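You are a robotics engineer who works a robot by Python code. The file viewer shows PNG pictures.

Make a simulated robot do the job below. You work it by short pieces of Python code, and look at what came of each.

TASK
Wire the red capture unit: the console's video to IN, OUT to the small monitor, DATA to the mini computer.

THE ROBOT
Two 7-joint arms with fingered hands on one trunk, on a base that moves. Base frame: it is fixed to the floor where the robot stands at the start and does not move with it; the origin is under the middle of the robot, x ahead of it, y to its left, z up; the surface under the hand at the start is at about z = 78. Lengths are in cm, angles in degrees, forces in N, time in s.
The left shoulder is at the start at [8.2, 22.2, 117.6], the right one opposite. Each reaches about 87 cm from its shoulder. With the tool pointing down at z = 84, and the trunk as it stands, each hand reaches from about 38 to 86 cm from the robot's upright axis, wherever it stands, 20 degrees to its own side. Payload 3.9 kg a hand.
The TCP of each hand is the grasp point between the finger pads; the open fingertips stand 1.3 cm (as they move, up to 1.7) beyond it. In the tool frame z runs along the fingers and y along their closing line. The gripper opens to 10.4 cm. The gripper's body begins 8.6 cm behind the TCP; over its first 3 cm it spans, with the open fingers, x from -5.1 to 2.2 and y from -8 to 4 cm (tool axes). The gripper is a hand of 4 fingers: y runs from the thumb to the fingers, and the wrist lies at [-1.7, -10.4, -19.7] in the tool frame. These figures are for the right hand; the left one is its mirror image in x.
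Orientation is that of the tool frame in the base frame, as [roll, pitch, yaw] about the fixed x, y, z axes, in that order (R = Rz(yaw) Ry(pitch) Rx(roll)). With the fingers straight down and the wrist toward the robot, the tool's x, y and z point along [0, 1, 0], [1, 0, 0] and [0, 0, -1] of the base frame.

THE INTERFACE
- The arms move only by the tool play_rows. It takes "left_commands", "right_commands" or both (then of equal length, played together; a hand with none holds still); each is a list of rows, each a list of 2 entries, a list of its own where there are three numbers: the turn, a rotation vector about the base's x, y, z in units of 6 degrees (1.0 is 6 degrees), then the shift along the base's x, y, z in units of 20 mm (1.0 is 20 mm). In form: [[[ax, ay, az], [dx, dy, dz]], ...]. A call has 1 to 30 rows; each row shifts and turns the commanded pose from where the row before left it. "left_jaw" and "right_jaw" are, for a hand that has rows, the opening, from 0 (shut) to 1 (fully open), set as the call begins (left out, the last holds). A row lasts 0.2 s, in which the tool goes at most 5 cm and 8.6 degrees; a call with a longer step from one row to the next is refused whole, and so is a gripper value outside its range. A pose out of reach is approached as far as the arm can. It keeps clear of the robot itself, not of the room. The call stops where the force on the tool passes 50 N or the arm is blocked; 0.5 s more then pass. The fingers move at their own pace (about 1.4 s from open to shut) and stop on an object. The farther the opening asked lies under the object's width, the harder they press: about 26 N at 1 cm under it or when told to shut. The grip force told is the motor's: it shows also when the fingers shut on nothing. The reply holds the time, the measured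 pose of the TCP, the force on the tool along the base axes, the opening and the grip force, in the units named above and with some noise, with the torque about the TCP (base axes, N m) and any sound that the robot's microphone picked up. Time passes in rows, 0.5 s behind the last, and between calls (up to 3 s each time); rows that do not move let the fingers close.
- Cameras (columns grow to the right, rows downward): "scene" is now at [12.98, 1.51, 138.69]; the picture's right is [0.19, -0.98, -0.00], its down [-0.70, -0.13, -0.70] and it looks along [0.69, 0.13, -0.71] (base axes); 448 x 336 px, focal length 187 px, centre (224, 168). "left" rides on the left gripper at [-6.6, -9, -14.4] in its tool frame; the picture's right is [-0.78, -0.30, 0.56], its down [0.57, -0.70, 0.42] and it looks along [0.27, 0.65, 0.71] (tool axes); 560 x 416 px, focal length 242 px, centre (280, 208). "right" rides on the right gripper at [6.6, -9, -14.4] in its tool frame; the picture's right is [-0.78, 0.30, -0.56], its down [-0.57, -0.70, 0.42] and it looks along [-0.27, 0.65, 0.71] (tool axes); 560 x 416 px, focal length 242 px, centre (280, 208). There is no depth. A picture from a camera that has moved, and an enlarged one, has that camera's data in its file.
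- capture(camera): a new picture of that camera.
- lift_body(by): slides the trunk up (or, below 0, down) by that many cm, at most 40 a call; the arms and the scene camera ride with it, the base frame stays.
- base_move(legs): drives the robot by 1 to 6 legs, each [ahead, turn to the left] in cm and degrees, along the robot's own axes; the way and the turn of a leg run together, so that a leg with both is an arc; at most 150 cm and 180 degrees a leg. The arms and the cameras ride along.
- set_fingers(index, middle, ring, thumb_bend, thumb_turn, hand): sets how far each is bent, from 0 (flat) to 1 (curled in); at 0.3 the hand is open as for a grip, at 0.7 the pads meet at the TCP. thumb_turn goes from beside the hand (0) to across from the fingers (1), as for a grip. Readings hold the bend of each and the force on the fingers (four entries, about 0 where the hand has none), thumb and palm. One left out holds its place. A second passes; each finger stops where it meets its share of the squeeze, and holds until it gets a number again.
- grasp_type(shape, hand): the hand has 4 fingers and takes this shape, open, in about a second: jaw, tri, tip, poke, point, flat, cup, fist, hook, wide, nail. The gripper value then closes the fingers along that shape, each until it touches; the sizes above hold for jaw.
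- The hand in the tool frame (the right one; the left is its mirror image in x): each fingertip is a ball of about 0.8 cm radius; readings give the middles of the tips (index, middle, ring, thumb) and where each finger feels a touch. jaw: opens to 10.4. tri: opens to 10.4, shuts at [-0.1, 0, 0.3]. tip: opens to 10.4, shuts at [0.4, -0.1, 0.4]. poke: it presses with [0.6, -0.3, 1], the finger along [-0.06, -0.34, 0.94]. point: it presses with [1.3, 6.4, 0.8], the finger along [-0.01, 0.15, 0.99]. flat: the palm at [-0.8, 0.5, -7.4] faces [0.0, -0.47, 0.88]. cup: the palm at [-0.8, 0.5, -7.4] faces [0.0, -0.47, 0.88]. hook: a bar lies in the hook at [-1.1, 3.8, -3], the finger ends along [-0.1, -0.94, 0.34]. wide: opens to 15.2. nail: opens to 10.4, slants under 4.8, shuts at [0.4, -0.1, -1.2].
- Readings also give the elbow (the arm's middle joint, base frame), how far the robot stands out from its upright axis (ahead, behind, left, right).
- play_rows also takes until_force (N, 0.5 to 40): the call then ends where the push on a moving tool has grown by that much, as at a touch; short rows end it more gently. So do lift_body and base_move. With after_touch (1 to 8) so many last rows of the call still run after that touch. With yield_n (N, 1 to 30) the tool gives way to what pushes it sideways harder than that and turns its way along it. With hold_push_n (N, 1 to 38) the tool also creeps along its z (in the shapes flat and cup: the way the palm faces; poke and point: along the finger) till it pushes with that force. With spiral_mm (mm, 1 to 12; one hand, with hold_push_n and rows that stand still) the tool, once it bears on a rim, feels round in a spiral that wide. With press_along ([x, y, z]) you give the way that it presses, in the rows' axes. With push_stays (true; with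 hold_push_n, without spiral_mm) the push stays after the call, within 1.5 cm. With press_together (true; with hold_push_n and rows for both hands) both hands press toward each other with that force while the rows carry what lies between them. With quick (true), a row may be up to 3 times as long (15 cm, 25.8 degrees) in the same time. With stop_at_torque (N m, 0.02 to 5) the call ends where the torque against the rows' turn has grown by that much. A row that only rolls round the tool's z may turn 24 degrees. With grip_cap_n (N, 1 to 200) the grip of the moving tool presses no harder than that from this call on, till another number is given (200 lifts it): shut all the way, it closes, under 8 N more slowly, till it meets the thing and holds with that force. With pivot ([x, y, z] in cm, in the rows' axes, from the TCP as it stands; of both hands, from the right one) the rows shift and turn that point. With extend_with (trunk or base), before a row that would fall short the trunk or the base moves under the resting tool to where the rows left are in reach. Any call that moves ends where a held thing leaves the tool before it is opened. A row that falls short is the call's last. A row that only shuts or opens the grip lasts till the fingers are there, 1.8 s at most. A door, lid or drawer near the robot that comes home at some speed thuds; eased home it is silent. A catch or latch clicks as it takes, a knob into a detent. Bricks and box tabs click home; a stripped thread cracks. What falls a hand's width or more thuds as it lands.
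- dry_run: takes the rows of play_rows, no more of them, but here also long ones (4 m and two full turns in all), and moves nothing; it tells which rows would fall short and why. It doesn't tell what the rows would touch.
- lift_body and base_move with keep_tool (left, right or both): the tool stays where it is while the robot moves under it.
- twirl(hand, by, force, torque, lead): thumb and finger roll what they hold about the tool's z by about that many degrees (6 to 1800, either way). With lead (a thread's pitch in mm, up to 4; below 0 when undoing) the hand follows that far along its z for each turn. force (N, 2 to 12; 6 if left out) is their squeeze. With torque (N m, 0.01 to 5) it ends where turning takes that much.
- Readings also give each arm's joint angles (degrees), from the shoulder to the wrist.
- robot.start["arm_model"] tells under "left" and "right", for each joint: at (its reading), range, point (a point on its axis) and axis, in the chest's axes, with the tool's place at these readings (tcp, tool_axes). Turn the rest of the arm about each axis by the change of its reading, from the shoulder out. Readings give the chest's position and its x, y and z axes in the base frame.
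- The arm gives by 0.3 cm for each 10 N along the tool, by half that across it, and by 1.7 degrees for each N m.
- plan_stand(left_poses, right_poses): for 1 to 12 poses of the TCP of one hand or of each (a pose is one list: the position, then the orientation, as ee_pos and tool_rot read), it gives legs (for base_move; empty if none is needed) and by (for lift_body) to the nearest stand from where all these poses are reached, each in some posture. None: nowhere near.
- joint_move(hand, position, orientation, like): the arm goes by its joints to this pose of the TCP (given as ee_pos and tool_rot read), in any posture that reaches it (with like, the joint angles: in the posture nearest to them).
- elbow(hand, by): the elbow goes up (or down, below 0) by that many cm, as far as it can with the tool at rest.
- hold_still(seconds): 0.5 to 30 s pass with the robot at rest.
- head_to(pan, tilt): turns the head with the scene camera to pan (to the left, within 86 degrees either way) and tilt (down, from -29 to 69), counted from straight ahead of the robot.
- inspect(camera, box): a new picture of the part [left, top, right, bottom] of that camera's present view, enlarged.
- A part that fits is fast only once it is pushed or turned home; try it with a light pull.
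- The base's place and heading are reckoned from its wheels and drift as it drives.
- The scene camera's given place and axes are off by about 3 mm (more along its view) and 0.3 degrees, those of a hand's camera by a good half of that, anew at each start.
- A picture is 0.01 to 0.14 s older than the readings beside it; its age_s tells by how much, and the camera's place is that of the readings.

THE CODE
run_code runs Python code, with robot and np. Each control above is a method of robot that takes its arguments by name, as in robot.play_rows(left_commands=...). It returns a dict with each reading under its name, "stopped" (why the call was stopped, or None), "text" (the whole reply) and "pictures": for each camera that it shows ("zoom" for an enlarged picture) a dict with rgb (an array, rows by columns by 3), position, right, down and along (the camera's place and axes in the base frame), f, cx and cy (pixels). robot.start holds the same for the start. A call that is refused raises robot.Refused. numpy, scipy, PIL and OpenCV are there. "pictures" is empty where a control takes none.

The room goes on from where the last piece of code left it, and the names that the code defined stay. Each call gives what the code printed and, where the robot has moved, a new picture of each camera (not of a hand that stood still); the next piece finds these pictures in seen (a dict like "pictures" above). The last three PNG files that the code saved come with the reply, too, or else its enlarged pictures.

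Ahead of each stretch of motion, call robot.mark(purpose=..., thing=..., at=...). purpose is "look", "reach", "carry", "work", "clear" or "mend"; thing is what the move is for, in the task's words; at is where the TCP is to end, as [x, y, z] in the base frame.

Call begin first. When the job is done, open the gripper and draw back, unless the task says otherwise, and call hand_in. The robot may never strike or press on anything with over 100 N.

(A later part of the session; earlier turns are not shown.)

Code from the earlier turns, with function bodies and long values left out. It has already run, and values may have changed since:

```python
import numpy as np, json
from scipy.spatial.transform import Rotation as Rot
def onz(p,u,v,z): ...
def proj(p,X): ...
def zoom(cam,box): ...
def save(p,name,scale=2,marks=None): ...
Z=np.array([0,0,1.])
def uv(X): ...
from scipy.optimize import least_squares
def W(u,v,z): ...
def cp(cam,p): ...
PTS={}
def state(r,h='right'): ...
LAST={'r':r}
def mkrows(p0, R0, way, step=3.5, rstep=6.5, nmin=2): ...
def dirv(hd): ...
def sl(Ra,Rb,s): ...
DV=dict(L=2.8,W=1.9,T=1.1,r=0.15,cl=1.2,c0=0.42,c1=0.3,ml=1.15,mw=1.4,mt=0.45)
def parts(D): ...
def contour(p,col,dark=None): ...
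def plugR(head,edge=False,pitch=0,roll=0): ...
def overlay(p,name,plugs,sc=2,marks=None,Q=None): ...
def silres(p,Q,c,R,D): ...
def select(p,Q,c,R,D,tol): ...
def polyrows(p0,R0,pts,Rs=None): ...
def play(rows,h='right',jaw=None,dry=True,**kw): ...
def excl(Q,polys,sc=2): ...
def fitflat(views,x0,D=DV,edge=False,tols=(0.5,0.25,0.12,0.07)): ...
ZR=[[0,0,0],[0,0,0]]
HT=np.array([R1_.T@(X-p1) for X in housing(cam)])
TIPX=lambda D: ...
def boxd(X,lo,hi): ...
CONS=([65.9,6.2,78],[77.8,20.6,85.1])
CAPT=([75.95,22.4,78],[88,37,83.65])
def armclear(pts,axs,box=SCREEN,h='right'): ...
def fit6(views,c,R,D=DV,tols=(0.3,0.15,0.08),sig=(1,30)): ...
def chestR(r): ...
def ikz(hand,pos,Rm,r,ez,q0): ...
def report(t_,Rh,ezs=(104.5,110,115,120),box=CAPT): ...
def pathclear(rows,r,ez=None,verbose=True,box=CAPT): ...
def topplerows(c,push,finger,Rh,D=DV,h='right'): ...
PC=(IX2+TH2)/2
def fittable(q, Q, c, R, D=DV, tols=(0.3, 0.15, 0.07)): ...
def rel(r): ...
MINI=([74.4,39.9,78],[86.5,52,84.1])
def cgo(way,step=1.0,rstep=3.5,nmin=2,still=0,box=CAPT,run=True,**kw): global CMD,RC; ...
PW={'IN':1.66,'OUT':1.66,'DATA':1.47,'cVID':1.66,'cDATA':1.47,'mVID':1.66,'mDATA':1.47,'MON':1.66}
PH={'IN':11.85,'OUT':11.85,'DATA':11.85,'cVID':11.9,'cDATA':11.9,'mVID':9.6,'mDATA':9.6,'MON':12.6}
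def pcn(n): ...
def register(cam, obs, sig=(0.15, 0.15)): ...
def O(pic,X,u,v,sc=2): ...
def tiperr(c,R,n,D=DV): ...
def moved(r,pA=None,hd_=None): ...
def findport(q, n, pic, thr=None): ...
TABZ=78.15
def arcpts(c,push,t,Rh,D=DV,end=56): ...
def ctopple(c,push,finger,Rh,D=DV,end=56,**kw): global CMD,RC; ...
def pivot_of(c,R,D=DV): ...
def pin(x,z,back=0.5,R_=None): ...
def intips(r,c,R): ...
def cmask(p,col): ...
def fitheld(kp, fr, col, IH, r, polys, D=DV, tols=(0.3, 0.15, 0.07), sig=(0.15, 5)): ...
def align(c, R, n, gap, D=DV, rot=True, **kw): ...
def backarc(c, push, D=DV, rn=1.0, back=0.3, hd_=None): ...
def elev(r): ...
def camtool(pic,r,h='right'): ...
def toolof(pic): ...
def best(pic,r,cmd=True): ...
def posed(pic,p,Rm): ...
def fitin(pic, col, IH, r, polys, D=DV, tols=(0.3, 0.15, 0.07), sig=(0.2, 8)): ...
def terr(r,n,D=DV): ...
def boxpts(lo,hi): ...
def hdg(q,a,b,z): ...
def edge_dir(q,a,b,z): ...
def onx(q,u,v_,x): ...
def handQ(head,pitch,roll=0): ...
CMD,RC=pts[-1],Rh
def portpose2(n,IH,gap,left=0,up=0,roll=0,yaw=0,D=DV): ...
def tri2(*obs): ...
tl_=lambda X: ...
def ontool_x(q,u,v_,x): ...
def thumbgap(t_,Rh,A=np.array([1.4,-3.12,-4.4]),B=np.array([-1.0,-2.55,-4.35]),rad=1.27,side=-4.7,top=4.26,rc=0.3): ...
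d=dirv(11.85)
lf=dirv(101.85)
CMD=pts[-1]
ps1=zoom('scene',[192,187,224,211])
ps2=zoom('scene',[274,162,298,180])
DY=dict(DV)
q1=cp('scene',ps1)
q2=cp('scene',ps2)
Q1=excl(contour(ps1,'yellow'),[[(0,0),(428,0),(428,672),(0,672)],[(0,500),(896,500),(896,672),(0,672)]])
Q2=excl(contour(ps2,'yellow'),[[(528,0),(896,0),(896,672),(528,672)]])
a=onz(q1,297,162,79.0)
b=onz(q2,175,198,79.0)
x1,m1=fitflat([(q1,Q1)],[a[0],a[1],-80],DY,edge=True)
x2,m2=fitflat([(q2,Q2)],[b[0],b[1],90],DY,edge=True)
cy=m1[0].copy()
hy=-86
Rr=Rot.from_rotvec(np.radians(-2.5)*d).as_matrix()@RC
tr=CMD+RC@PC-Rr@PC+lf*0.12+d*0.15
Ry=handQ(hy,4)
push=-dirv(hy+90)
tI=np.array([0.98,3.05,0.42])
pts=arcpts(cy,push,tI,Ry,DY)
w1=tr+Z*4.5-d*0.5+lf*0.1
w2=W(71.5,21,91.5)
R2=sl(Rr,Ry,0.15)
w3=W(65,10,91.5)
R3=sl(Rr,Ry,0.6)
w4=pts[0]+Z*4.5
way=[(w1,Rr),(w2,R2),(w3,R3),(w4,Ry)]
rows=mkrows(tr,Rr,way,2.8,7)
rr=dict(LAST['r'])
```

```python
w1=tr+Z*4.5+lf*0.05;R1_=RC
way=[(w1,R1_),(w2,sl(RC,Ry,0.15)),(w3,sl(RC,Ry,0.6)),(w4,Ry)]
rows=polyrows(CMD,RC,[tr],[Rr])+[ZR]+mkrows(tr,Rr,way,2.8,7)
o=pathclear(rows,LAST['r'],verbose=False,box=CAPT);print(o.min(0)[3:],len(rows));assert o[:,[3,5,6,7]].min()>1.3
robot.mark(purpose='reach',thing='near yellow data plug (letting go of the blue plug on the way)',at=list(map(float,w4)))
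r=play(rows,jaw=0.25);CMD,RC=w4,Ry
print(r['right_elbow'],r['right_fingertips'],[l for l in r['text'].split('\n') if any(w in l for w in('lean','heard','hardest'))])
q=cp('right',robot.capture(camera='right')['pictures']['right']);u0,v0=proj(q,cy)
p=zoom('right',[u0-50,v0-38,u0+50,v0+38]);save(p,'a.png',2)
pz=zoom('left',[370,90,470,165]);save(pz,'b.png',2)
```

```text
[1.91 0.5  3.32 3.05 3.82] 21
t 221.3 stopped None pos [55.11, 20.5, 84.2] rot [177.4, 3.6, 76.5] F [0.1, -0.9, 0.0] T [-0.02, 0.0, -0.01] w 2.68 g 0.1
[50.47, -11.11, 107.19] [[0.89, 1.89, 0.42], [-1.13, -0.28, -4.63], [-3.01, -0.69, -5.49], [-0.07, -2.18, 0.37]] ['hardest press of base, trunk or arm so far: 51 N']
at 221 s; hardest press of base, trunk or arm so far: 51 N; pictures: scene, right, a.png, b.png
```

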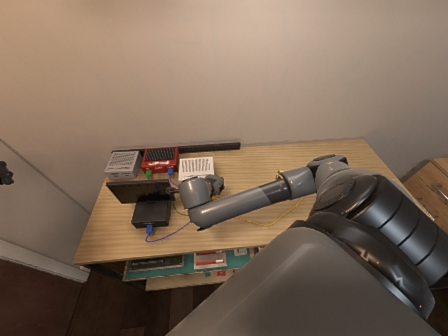

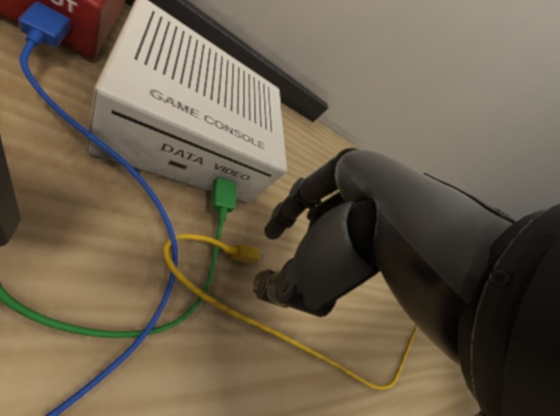

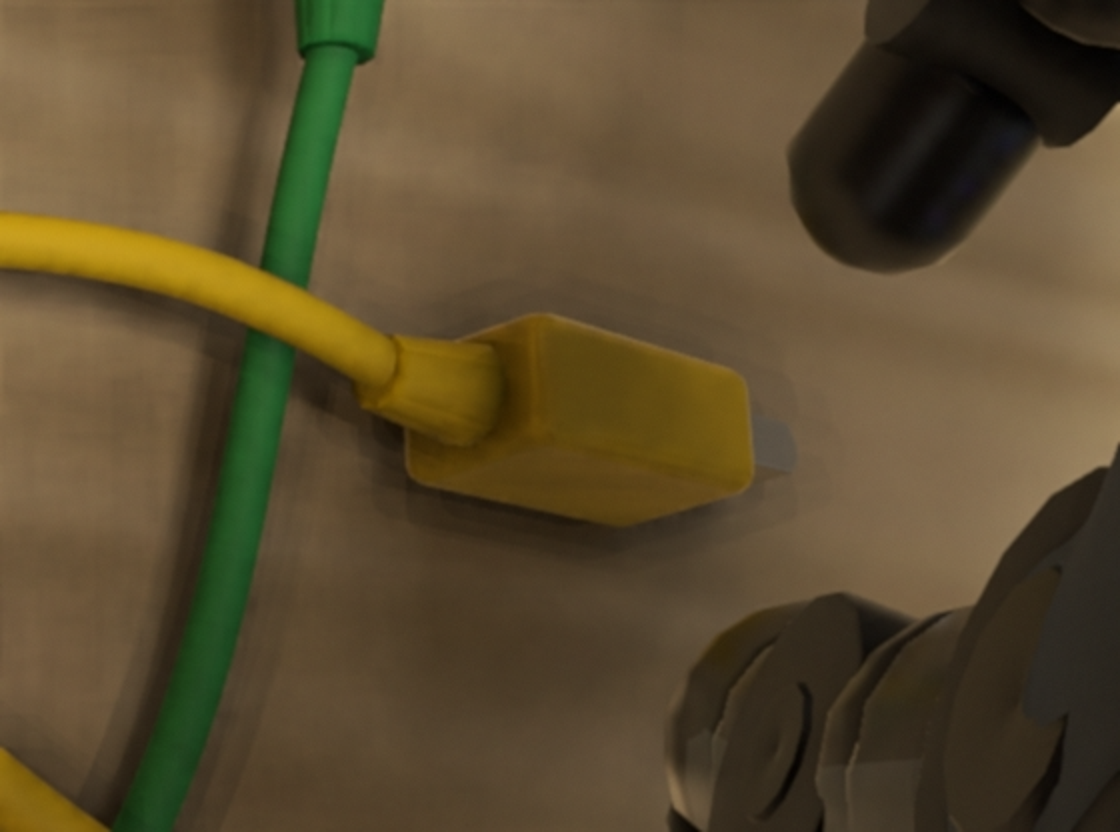

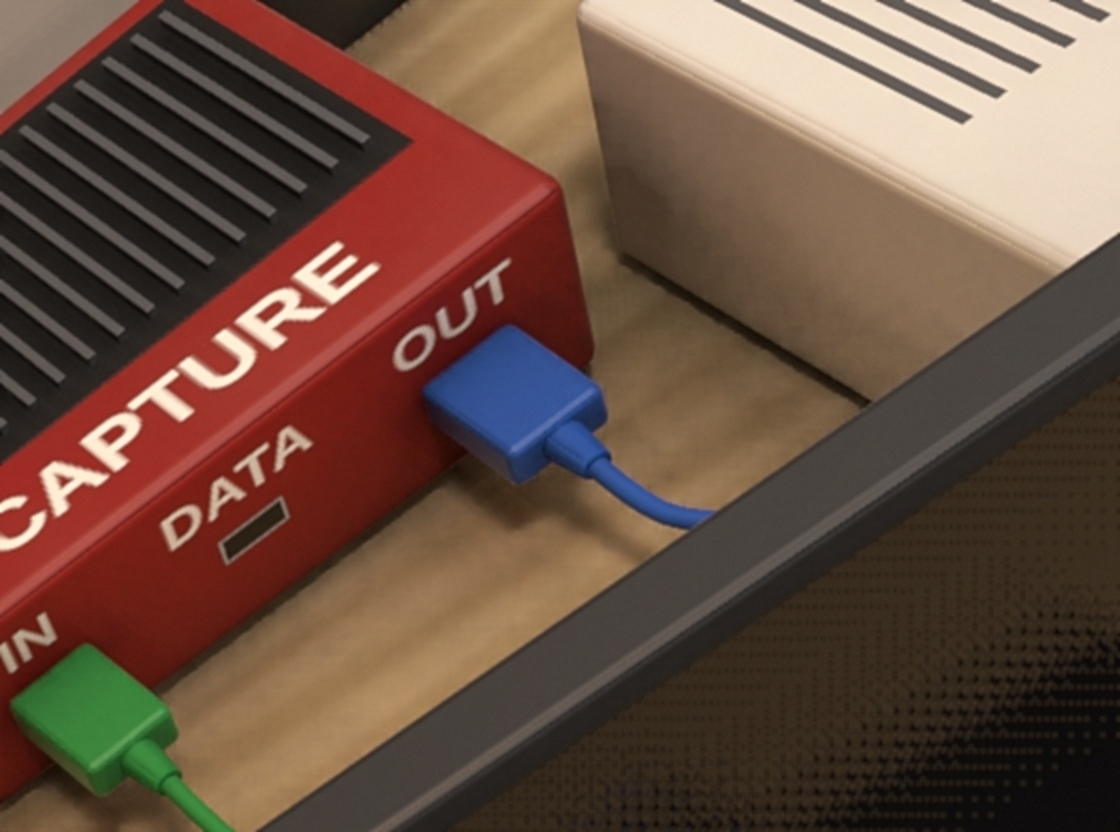

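```python
pb,Rb=best(p,r);q=posed(p,pb,Rb)
Q=excl(contour(p,'yellow'),[[(0,0),(405,0),(405,338),(362,405),(300,832),(0,832)],[(650,560),(1120,400),(1120,832),(650,832)]])
def mkd(x):
    D=dict(DY);D.update(W=x[6],T=x[7],L=x[8]);return x[:3],plugR(x[3],True,pitch=x[4],roll=x[5]),D
x=np.r_[cy+Z*0.15,-86,-10,0,1.72,1.06,2.74]
for tol in (0.4,0.2,0.1,0.06):
    sets=[(pp,select(pp,QQ,*mkd(x),tol)) for pp,QQ in[(q,Q),(q1,Q1)]]
    def f(x):
        c,R,D=mkd(x);low=min((parts(D)[0]@R.T+c)[:,2].min(),(parts(D)[2]@R.T+c)[:,2].min())
        cs=c+np.r_[x[9:11],0] if len(x)>9 else c
        return np.r_[silres(*sets[0],c,R,D),silres(*sets[1],cs,R,D),(low-TABZ)*2,(x[9:11]*0.2 if len(x)>9 else [])]
    if len(x)==9: x=np.r_[x,0,0]
    x=least_squares(f,x,loss='soft_l1',f_scale=0.02,x_scale=[1,1,1,20,20,20,1,1,1,1,1],max_nfev=30).x
print(x,np.std(f(x)));c,R,D=mkd(x)
overlay(q,'a.png',[(c,R,D)],Q=Q);overlay(q1,'b.png',[(c+np.r_[x[9:11],0],R,D)],Q=Q1)
```

```text
[ 56.64  20.65  79.4  -74.14 -19.04  -1.     1.57   1.04   2.75  -0.04  -0.04] 0.013785014147844929
at 221 s; hardest press of base, trunk or arm so far: 51 N; pictures: a.png, b.png
```

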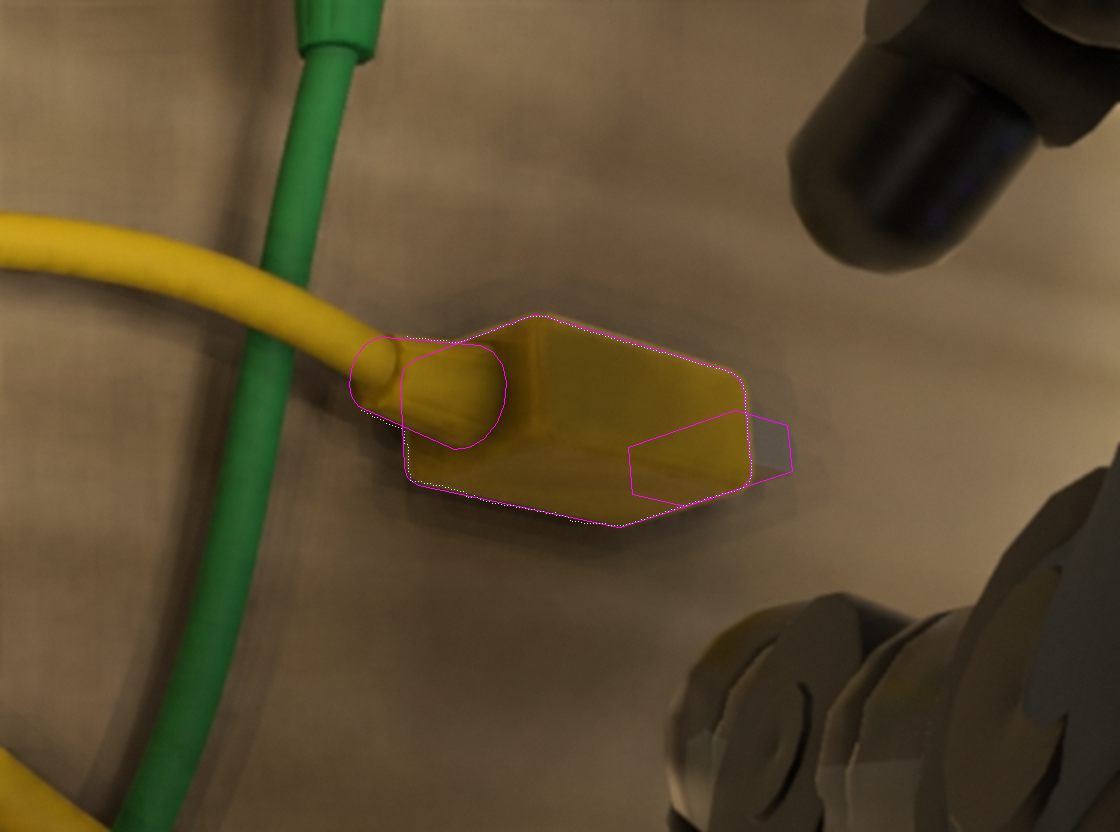

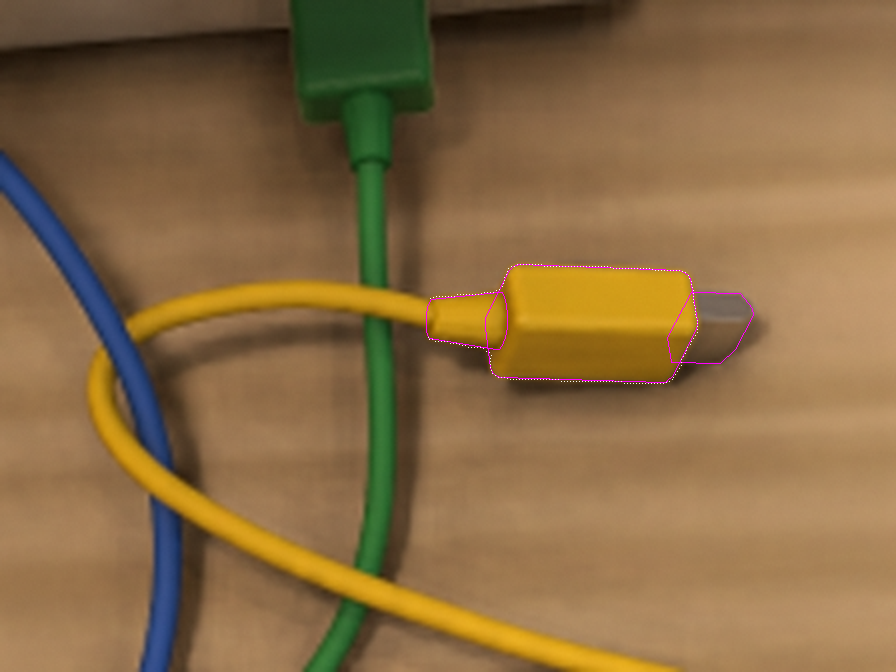

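```python
DY.update(W=1.6,T=1.06,L=2.74,mw=1.19);cy,Ry0=c.copy(),R.copy();hy=-74.5
dy=dirv(hy);ly=dirv(hy+90);push=-ly
print(uv(cy))
base=np.array([cy[0],cy[1],TABZ])+push*DY['T']/2
tm=np.array([-1.1,0.0,-0.35])
for pitch in (6,9,12,15):
    Rh=handQ(hy,pitch)
    for a,b in[(-2.2,2.1),(0.8,1.8)]:
        t_=base+dy*0.9+push*a+Z*b-Rh@tm
        kn=[t_+Rh@np.array(k) for k in([1.0,4.9,-4.2],[1.0,3.6,-1.2],[-1.1,4.6,-4.2],[1.0,4.2,-7.5])]
        print(pitch,a,'index tip',uv(t_+Rh@np.array([0.87,2.26,0.69])),'kn',np.round([boxd(k,*CONS) for k in kn],1),end=' ');report(t_,Rh,ezs=(108,),box=CONS)
for n,bx in(('DATA',CAPT),('mDATA',MINI)):
  for pitch in (6,9,12,15):
    for gap in (0.6,-0.95):
        Rh=handQ(PH[n],pitch);t_=PTS[n]-dirv(PH[n])*(gap+TIPX(DY)+0.4)+Z*0.27-Rh@PC
        print(n,pitch,gap,end=' ');report(t_,Rh,ezs=(110,116,122),box=bx)
```

```text
[59.83  7.38 79.4 ]
6 -2.2 index tip [64.26  7.77 79.16] kn [0.  0.4 0.4 2.3] cam 2.0 knuckle 0.9 | ez 108(e0.0): [12.2 16.2  5.6] 
6 0.8 index tip [61.26  7.64 78.86] kn [2.2 3.4 3.1 3.6] cam 4.6 knuckle 3.9 | ez 108(e0.0): [14.7 19.1  6.7] 
9 -2.2 index tip [64.26  7.71 79.1 ] kn [0.  0.4 0.2 2.2] cam 1.6 knuckle 0.9 | ez 108(e0.0): [11.6 15.8  4.6] 
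9 0.8 index tip [61.27  7.58 78.8 ] kn [2.2 3.4 3.  3.5] cam 4.4 knuckle 3.9 | ez 108(e0.0): [14.1 18.8  5.9] 
12 -2.2 index tip [64.27  7.65 79.05] kn [0.  0.4 0.  2.1] cam 1.4 knuckle 0.9 | ez 108(e0.0): [11.  15.4  3.6] 
12 0.8 index tip [61.27  7.52 78.75] kn [2.2 3.4 3.  3.5] cam 4.4 knuckle 3.9 | ez 108(e0.0): [13.6 18.4  5.1] 
15 -2.2 index tip [64.27  7.59 79.  ] kn [0.  0.4 0.1 2. ] cam 1.4 knuckle 0.9 | ez 108(e0.0): [10.5 15.   2.6] 
15 0.8 index tip [61.27  7.45 78.7 ] kn [2.2 3.4 3.1 3.4] cam 4.4 knuckle 3.9 | ez 108(e0.0): [13.2 18.   4.3] 
DATA 6 0.6 cam 1.7 knuckle 0.7 | ez 110(e0.0): [1.8 2.2 4. ] ez 116(e0.0): [2.1 1.6 4.1] ez 122(e0.0): [7.  8.2 6.1] 
DATA 6 -0.95 cam 3.3 knuckle 0.5 | ez 110(e0.0): [3.3 3.3 5.5] ez 116(e0.0): [3.4 3.4 5.5] ez 122(e0.0): [7.7 8.4 7.3] 
DATA 9 0.6 cam 0.9 knuckle 0.9 | ez 110(e0.0): [0.8 1.2 3. ] ez 116(e0.0): [1.9 1.  3.3] ez 122(e0.0): [ 9.5 12.8  5.9] 
DATA 9 -0.95 cam 2.5 knuckle 0.6 | ez 110(e0.0): [2.2 3.  4.5] ez 116(e0.0): [2.9 2.  4.7] ez 121(e0.0): [ 9.2 11.3  7.3] 
DATA 12 0.6 cam 0.2 knuckle 1.1 | ez 110(e0.0): [0.1 0.2 2. ] ez 116(e0.0): [1.9 1.9 2.7] ez 122(e0.0): [ 8.5 11.8  4.9] 
DATA 12 -0.95 cam 1.8 knuckle 0.7 | ez 110(e0.0): [1.4 1.5 3.5] ez 116(e0.0): [2.8 2.  4. ] ez 121(e0.0): [10.6 14.2  6. ] 
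DATA 15 0.6 cam 0.0 knuckle 1.3 | ez 110(e0.0): [-0.4  0.   1.2] ez 116(e0.0): [2.2 2.8 2.2] ez 122(e0.0): [ 7.8 11.3  3.8] 
DATA 15 -0.95 cam 1.1 knuckle 0.8 | ez 110(e0.0): [0.8 0.1 2.6] ez 116(e0.0): [3.  2.8 3.4] ez 122(e0.0): [10.7 15.2  4.3] 
mDATA 6 0.6 cam 0.1 knuckle 0.2 | ez 110(e0.0): [0.1 0.  2.4] ez 116(e0.0): [-0.1  0.   2.2] ez 121(e0.0): [0.5 0.  2.4] 
mDATA 6 -0.95 cam 1.7 knuckle 0.0 | ez 111(e0.0): [1.6 1.9 4.2] ez 116(e0.0): [3.3 3.7 4.8] ez 116(e0.1): [3.4 3.7 4.8] 
mDATA 9 0.6 cam 0.0 knuckle 0.4 | ez 110(e0.0): [-1.1  0.   1.2] ez 116(e0.0): [-0.9  0.   1.3] ez 120(e0.0): [1.  1.6 2.5] 
mDATA 9 -0.95 cam 0.9 knuckle 0.1 | ez 110(e0.0): [0.2 0.5 2.9] ez 116(e0.0): [0.3 0.4 2.7] ez 120(e0.0): [0.5 0.3 2.7] 
mDATA 12 0.6 cam 0.0 knuckle 0.5 | ez 110(e0.0): [-2.3  0.   0.2] ez 116(e0.0): [-1.5  0.   0.5] ez 120(e0.0): [2.  3.8 2.6] 
mDATA 12 -0.95 cam 0.2 knuckle 0.2 | ez 110(e0.0): [-1.   0.   1.7] ez 116(e0.0): [-0.5  0.   1.9] ez 119(e0.0): [1.5 2.7 3.2] 
mDATA 15 0.6 cam 0.0 knuckle 0.7 | ez 110(e0.0): [-3.2  0.  -0.8] ez 116(e0.0): [-1.8  0.  -0.1] ez 120(e0.0): [3.  5.9 2. ] 
mDATA 15 -0.95 cam 0.0 knuckle 0.3 | ez 110(e0.0): [-2.2  0.   0.7] ez 116(e0.0): [-0.9  0.   1.3] ez 119(e0.0): [2.4 4.8 3.2]
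at 221 s; hardest press of base, trunk or arm so far: 51 N; pictures: none, as the robot has not moved
```

```python
Rs=handQ(hy,7,-8);Re=handQ(hy,7,0)
t0=base+dy*0.85+push*(-1.85)+Z*3.9-Rs@tm
robot.mark(purpose='reach',thing='near yellow data plug',at=list(map(float,t0)))
r=robot.set_fingers(index=0.61,middle=0.77,thumb_bend=0.5,hand='right');LAST['r']=r;print(r['right_bend'],r['right_fingertips'])
print(uv(t0),uv(CMD))
r=cgo([(t0,Rs)],step=0.6,rstep=2.5,box=CONS,still=2,until_force=3);print(r['right_bend'],r['right_fingertips'])
q=cp('right',robot.capture(camera='right')['pictures']['right']);u0,v0=proj(q,cy)
p=zoom('right',[u0-60,v0-60,u0+80,v0+45]);pb,Rb=best(p,r);q=posed(p,pb,Rb)
overlay(q,'a.png',[(cy,Ry0,DY)],marks=[pb+Rb@np.array(t) for t in r['right_fingertips']])
q=cp('scene',robot.capture(camera='scene')['pictures']['scene']);u0,v0=proj(q,cy)
ps=zoom('scene',[u0-24,v0-24,u0+24,v0+12]);save(ps,'b.png',2)
```

```text
[0.61, 0.86, 0.95, 0.53, 1.0] [[0.89, 1.89, 0.42], [-1.12, -0.73, -3.18], [-3.01, -0.69, -5.49], [-0.21, -3.41, 0.25]]
[61.54  7.6  81.63] [58.45  7.5  84.17]
min cam,knuckle,forearm,disc,wrist [ 2.56  1.56 13.35 17.68  6.68] 9
t 225.0 stopped None pos [58.26, 21.36, 81.63] rot [169.0, 3.9, 87.3] F [-0.6, -0.5, -0.9] T [-0.02, 0.0, -0.01] w 3.96 g 0.0
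[0.61, 0.77, 0.95, 0.6, 1.0] [[0.89, 1.89, 0.42], [-1.07, -0.47, -0.94], [-3.01, -0.69, -5.49], [-0.21, -3.41, 0.25]]
at 225 s; hardest press of base, trunk or arm so far: 51 N; pictures: scene, right, a.png, b.png
```

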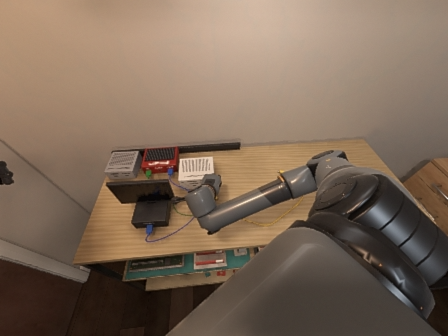

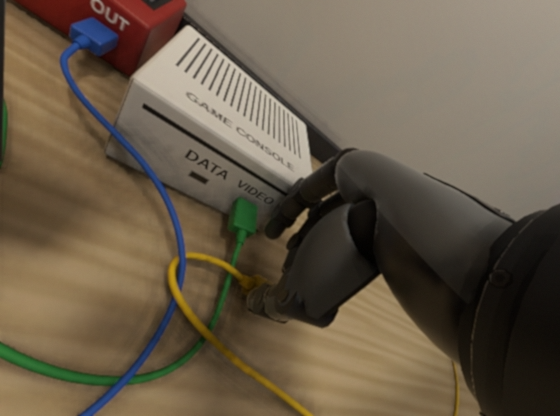

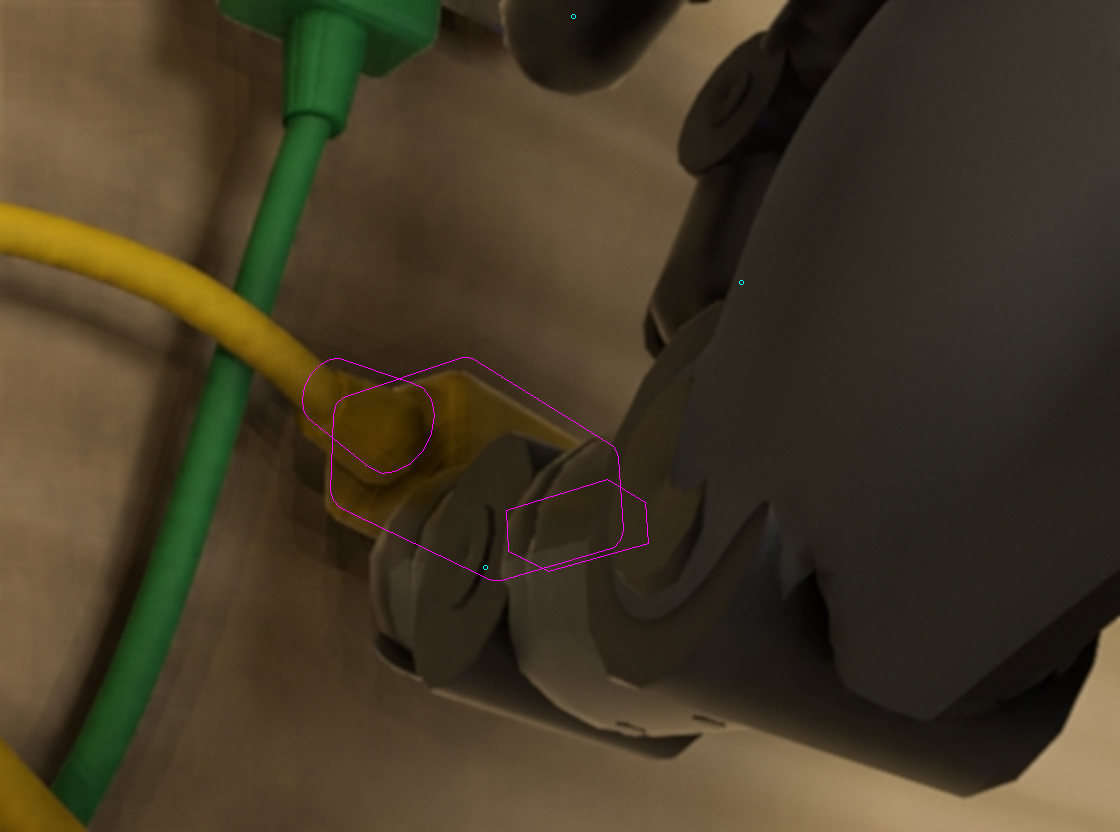

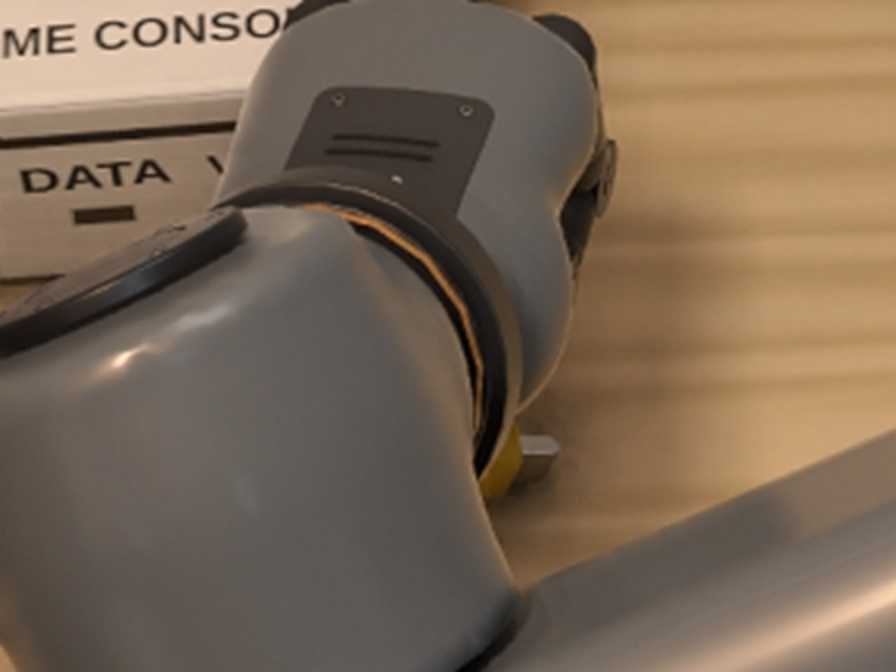

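```python
r=robot.set_fingers(middle=0.742,hand='right');LAST['r']=r;print(r['right_bend'],r['right_fingertips'])
p=zoom('right',[u0*0+200,230,300,305]);pb,Rb=best(p,r);q=posed(p,pb,Rb)
print(CMD-pb)
overlay(q,'a.png',[(cy,Ry0,DY)],marks=[pb+Rb@np.array(t) for t in r['right_fingertips']],Q=contour(p,'yellow'))
```

```text
[0.61, 0.74, 0.95, 0.6, 1.0] [[0.89, 1.89, 0.42], [-1.04, 0.03, -0.28], [-3.01, -0.69, -5.49], [-0.21, -3.41, 0.25]]
[-0.02 -0.07  0.01]
at 226 s; hardest press of base, trunk or arm so far: 51 N; pictures: scene, a.png
```

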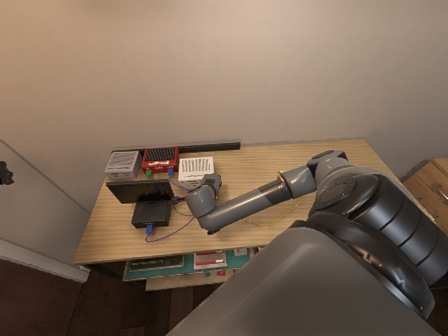

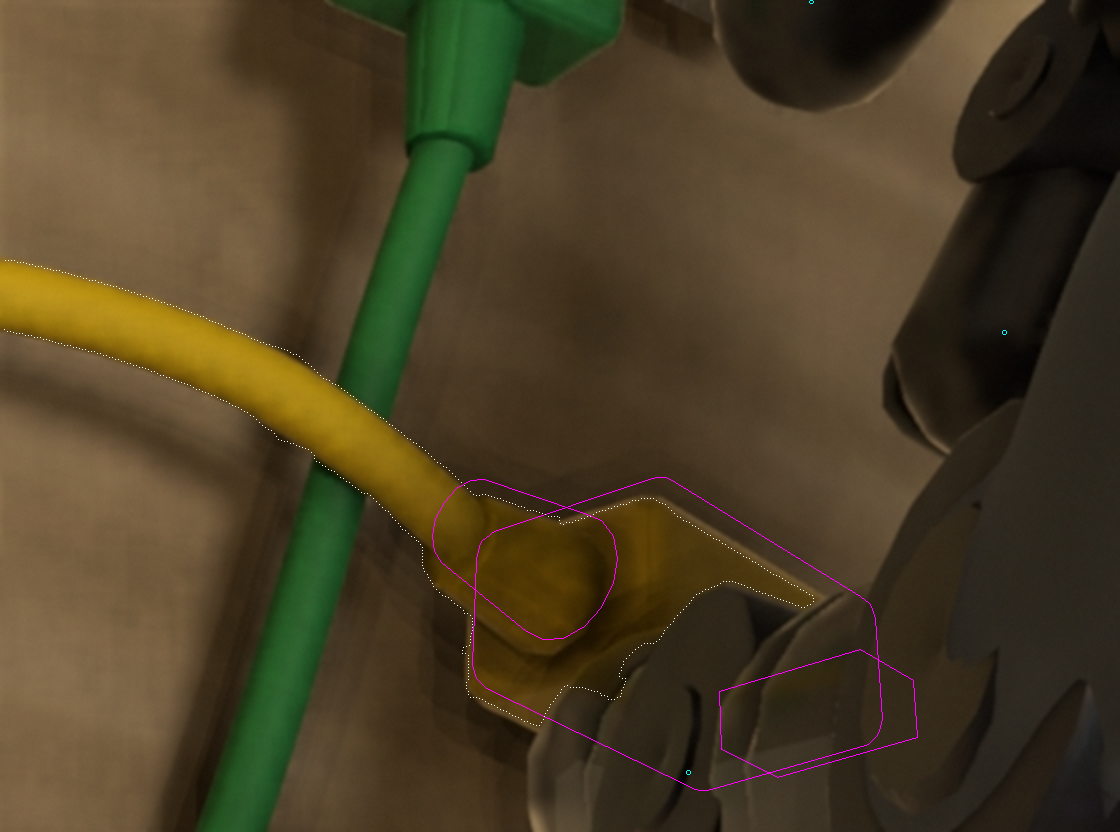

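```python
tm=np.array(r['right_fingertips'][1]);base2=base+push*0.17+(CMD-pb)*[1,1,0]
path=[(-1.9,3.1,-8),(-1.88,2.5,-7.5),(-1.8,2.2,-7),(-1.45,2.16,-6),(-1.05,2.24,-5),(-0.42,2.32,-3.5),(0.18,2.2,-2),(0.6,2.02,-1),(0.95,1.84,0),(1.1,1.7,0)]
Rs_=[handQ(hy,7,ro) for a,b,ro in path];pts=[base2+dy*0.85+push*a+Z*b-R_@tm for (a,b,ro),R_ in zip(path,Rs_)]
rows=polyrows(CMD,RC,pts,Rs_)+[ZR]*2
o=pathclear(rows,LAST['r'],verbose=False,box=CONS);print(o.min(0)[3:])
robot.mark(purpose='work',thing='lay the near yellow data plug flat',at=list(map(float,pts[-1])))
r=play(rows,until_force=6)
CMD,RC=(pts[-1],Rs_[-1]) if not r['stopped'] else state(r)
print(r['right_finger forces'],r['right_fingertips'],r['right_touch'],r.get('right_mean force'))
p=zoom('right',[215,200,325,300]);pb,Rb=best(p,r);q=posed(p,pb,Rb)
cf=base2+push*0.8+Z*0.53-dy*0.3
overlay(q,'a.png',[(cf,plugR(hy),DY)],marks=[pb+Rb@np.array(t) for t in r['right_fingertips']],Q=contour(p,'yellow'))
```

```text
[ 3.67  1.75 14.12 18.34  6.24]
t 229.1 stopped None pos [55.11, 20.4, 79.54] rot [176.5, 6.4, 88.0] F [0.7, -0.2, 1.9] T [-0.01, 0.01, -0.02] w 4.05 g 0.9
[0.1, 0.2, 0.0, 0.1, 0.9, 0.1] [[0.89, 1.89, 0.42], [-1.04, 0.03, -0.28], [-3.01, -0.69, -5.49], [-0.19, -3.48, 0.32]] [None, None, None, [0.05, -3.98, 1.23]] [0.02, 0.16, 0.89]
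at 229 s; hardest press of base, trunk or arm so far: 51 N; pictures: scene, right, a.png
```

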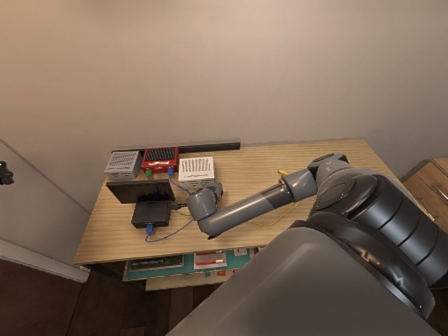

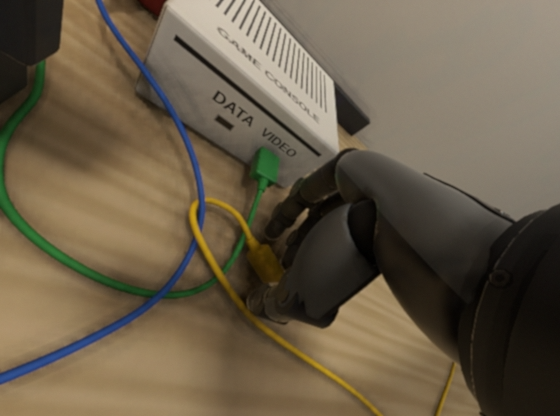

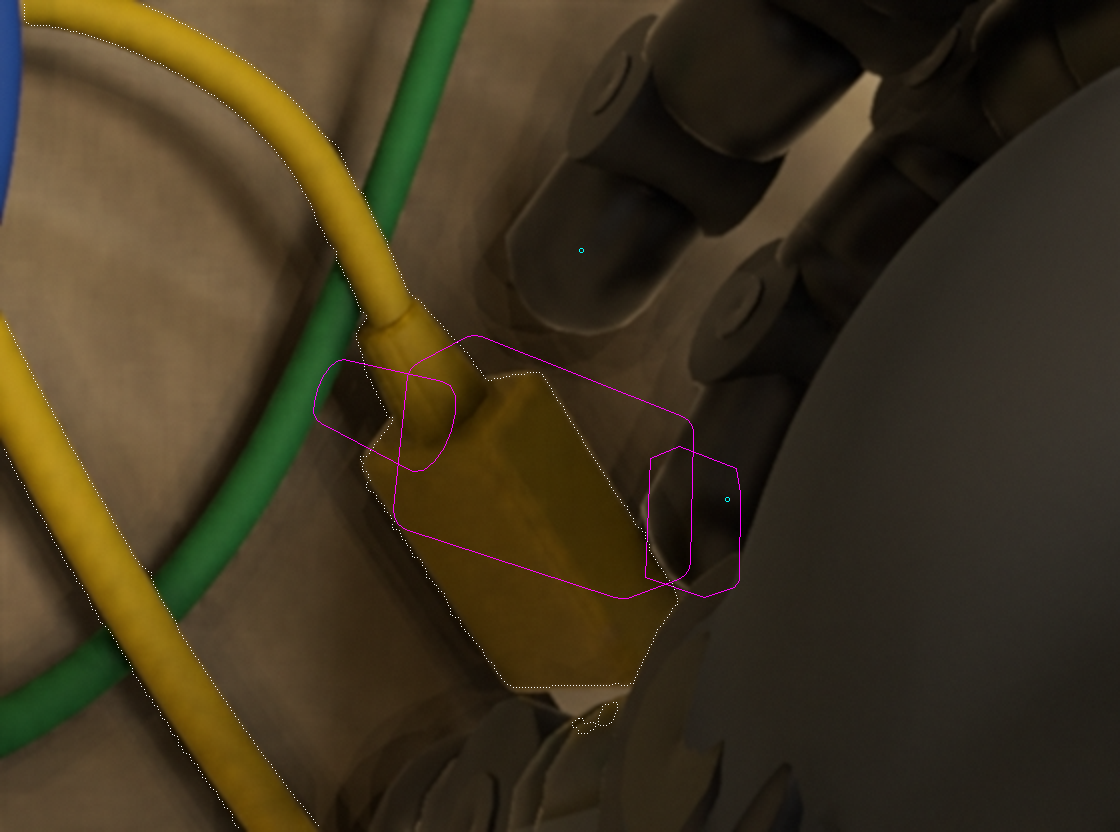

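```python
Q=excl(contour(p,'yellow'),[[(0,0),(420,0),(420,290),(355,325),(250,420),(400,832),(0,832)],[(680,560),(760,560),(700,832),(540,832),(550,690),(632,680)]])
def fitrest(views,c,hd,pit,rol,D,edge,tols=(0.5,0.25,0.12,0.06),w=2):
    mk=lambda x:(x[:3],plugR(x[3],edge,pitch=x[4],roll=x[5]),D);x=np.r_[c,hd,pit,rol];P=np.r_[parts(D)[0],parts(D)[2]]
    for tol in tols:
        sets=[(pp,select(pp,QQ,*mk(x),tol)) for pp,QQ in views]
        f=lambda x:np.r_[np.concatenate([silres(pp,QQ,*mk(x)) for pp,QQ in sets]),((P@mk(x)[1].T+x[:3])[:,2].min()-TABZ)*w]
        x=least_squares(f,x,loss='soft_l1',f_scale=0.02,x_scale=[1,1,1,20,20,20],max_nfev=30).x
    print('fit',x,'sd %.3f'%np.std(f(x)),len(f(x)),uv(x[:3]));return mk(x)[:2]
c0=onz(q,520/2,530/2,79.1)
c,R=fitrest([(q,Q)],c0,-110,-10,0,DY,True)
overlay(q,'a.png',[(c,R,DY)],Q=Q)
print([R.T@(pb+Rb@np.array(t)-c) for t in r['right_fingertips']],R)
qs=cp('scene',robot.capture(camera='scene')['pictures']['scene']);u0,v0=proj(qs,c)
ps=zoom('scene',[u0-24,v0-24,u0+24,v0+12]);save(ps,'b.png',2)
```

```text
fit [  54.01   20.85   79.24 -103.    -15.34    1.91] sd 0.024 293 [57.31  8.16 79.24]
[array([-0.89, -0.49, -2.9 ]), array([ 1.  ,  0.91, -1.43]), array([ 1.1 ,  6.49, -0.87]), array([1.17, 0.14, 2.14])] [[-0.22 -0.09 -0.97]
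 [-0.94 -0.25  0.23]
 [-0.26  0.96 -0.03]]
at 229 s; hardest press of base, trunk or arm so far: 51 N; pictures: a.png, b.png
```

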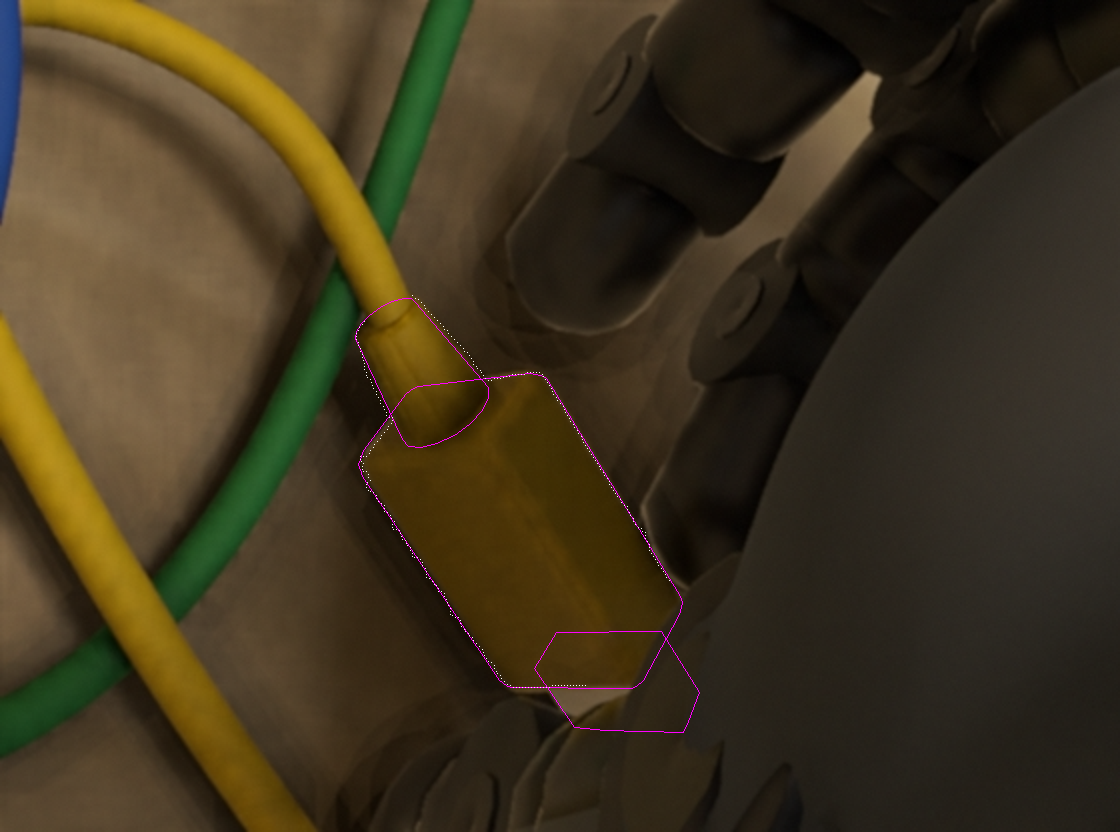

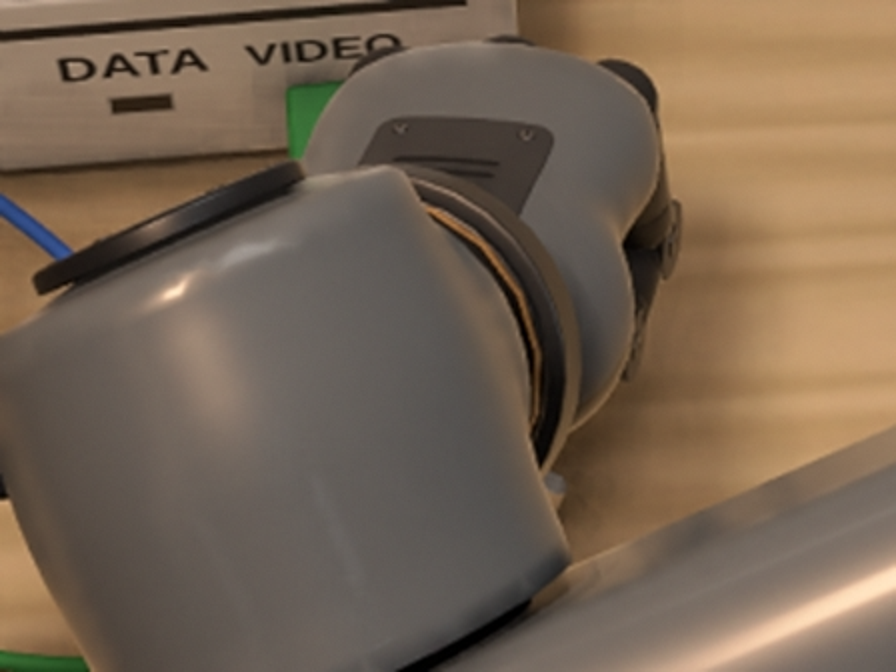

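```python
cy,Ry0=c.copy(),R.copy()
Rh=handQ(-88,3,0);pc=CMD+RC@PC
tgt=cy+(CMD-pb)+dirv(-103)*0.1+dirv(-13)*0.75;tgt[2]=TABZ+1.05
t1=tgt-Rh@PC;print(t1-CMD,[Ry0.T@(t1+Rh@np.array(t)-cy) for t in r['right_fingertips']])
robot.mark(purpose='mend',thing='near yellow data plug, pinch to draw it clear of the other cables',at=list(map(float,t1)))
```

```text
[-0.42 -0.16  0.14] [array([-0.23, -0.19, -2.78]), array([ 1.34,  1.04, -0.86]), array([ 1.59,  6.6 , -0.05]), array([0.61, 0.16, 2.62])]
at 229 s; hardest press of base, trunk or arm so far: 51 N; pictures: none, as the robot has not moved
```

```python
Rh=handQ(-96,3,0)
tgt=cy+(CMD-pb)+dirv(-103)*0.2+dirv(-13)*0.2;tgt[2]=TABZ+1.08
t1=tgt-Rh@PC
up=CMD+Z*0.35+dirv(-13)*0.3
rows=polyrows(CMD,RC,[up])+[ZR]*2+mkrows(up,RC,[(t1,Rh)],step=0.4,rstep=5)
r=play(rows,jaw=0.33,until_force=4);CMD,RC=(t1,Rh) if not r['stopped'] else state(r)
print(r['right_fingertips'],r['right_finger forces']);intips(r,cy,Ry0)
if not r['stopped']:
    r=play([ZR]*3,jaw=0,grip_cap_n=10);print(r['right_fingertips'],r['right_finger forces'],r['right_touch'])
p=zoom('right',[215,200,325,300]);pb,Rb=best(p,r);q=posed(p,pb,Rb)
overlay(q,'a.png',[(cy,Ry0,DY)],Q=contour(p,'yellow'))
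```

```text
t 231.5 stopped None pos [54.11, 20.3, 79.65] rot [178.0, 2.5, 66.6] F [-0.5, 0.2, -1.1] T [0.01, 0.01, -0.02] w 3.55 g 0.0
[[0.99, 2.37, 0.42], [-1.1, -0.35, -4.48], [-3.01, -0.69, -5.49], [0.03, -2.62, 0.33]] [0.0, 0.0, 0.0, 0.0, 0.0, 0.1]
tips in plug [array([-0.03, -0.07, -2.74]), array([0.03, 0.07, 2.34])] touch []
t 234.0 stopped None pos [54.11, 20.31, 79.65] rot [178.0, 2.5, 66.7] F [-0.6, 0.9, 0.5] T [0.01, -0.01, -0.03] w 0.68 g 10.3
[[0.8, 0.89, 0.4], [-1.13, -0.26, -5.38], [-3.03, -0.62, -6.21], [-0.11, -1.12, 0.25]] [9.4, 0.0, 0.0, 0.0, 9.3, 0.0] [[0.51, 0.35, 0.38], None, None, [0.11, -0.62, 0.33]]
at 234 s; hardest press of base, trunk or arm so far: 51 N; pictures: scene, right, a.png
```

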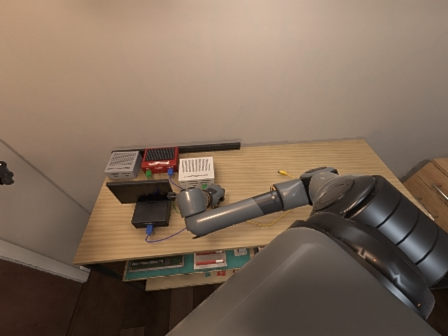

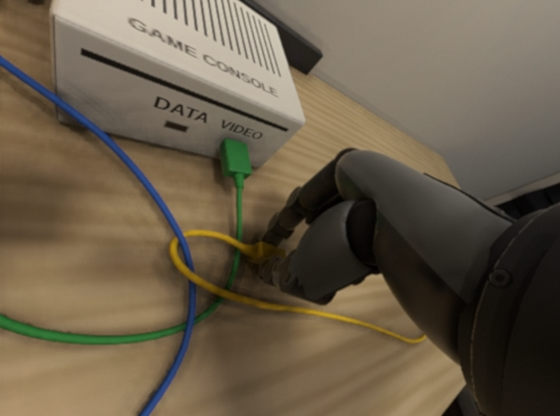

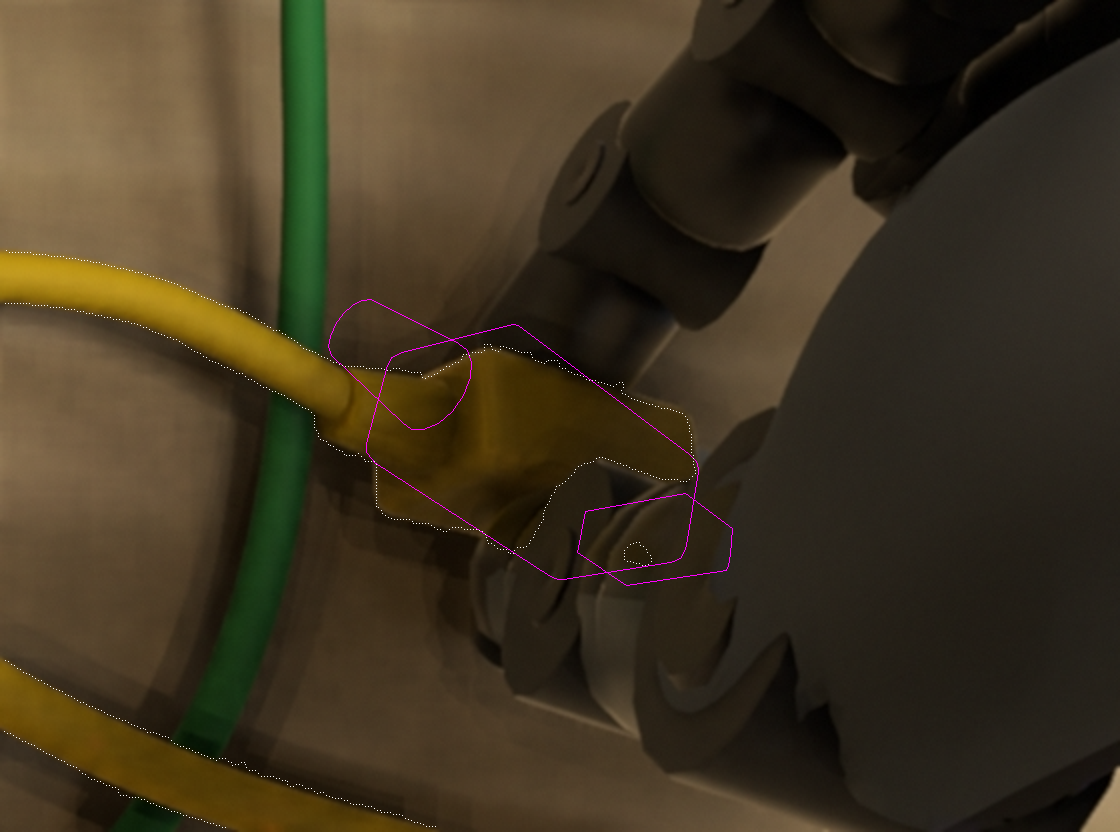

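```python
Q=excl(contour(p,'yellow'),[[(0,0),(350,0),(350,365),(312,415),(200,600),(500,832),(0,832)],[(520,300),(640,300),(640,392),(520,362)],[(480,530),(540,490),(600,450),(690,470),(700,832),(480,832)]])
c,R=fitrest([(q,Q)],cy+np.array([0,-0.1,0]),-88,-14,0,DY,True);intips(r,c,R)
overlay(q,'a.png',[(c,R,DY)],Q=Q)
IH=(Rb.T@(c-pb),Rb.T@R)
Rt=plugR(-79,True,pitch=-3);ct=W(59.5,-4,TABZ+0.8+0.55);Rh=Rt@IH[1].T;t2=ct-Rh@IH[0]
print(Rot.from_matrix(Rh).as_euler('xyz',degrees=True))
t1=CMD+Z*0.6+dirv(-85)*0.8
robot.mark(purpose='mend',thing='near yellow data plug, draw out slack to free table',at=list(map(float,t2)))
r=cgo([(t1,RC),(t2,Rh)],step=0.6,rstep=3,box=CONS,until_force=3,still=2);print(r['right_finger forces'],r.get('right_mean force'))
ps=zoom('scene',[150,165,300,260]);save(ps,'b.png',2)
```

```text
fit [ 53.98  20.85  79.24 -88.76 -13.92  -3.99] sd 0.025 180 [57.28  8.17 79.24]
tips in plug [array([ 0.2 ,  0.14, -1.26]), array([0.16, 0.1 , 0.95])] touch [array([ 0.23,  0.12, -0.65]), array([0.18, 0.07, 0.4 ])]
[169.62  10.72  74.85]
min cam,knuckle,forearm,disc,wrist [ 1.64  6.07 13.   17.82  4.79] 23
t 239.8 stopped None pos [59.0, 9.15, 80.13] rot [169.6, 10.5, 74.7] F [0.0, 1.5, -0.4] T [-0.01, 0.03, 0.02] w 0.72 g 10.1
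[9.6, 0.1, 0.1, 0.0, 10.0, 0.0] [-0.63, 0.53, -0.02]
at 240 s; hardest press of base, trunk or arm so far: 51 N; pictures: scene, right, a.png, b.png
```

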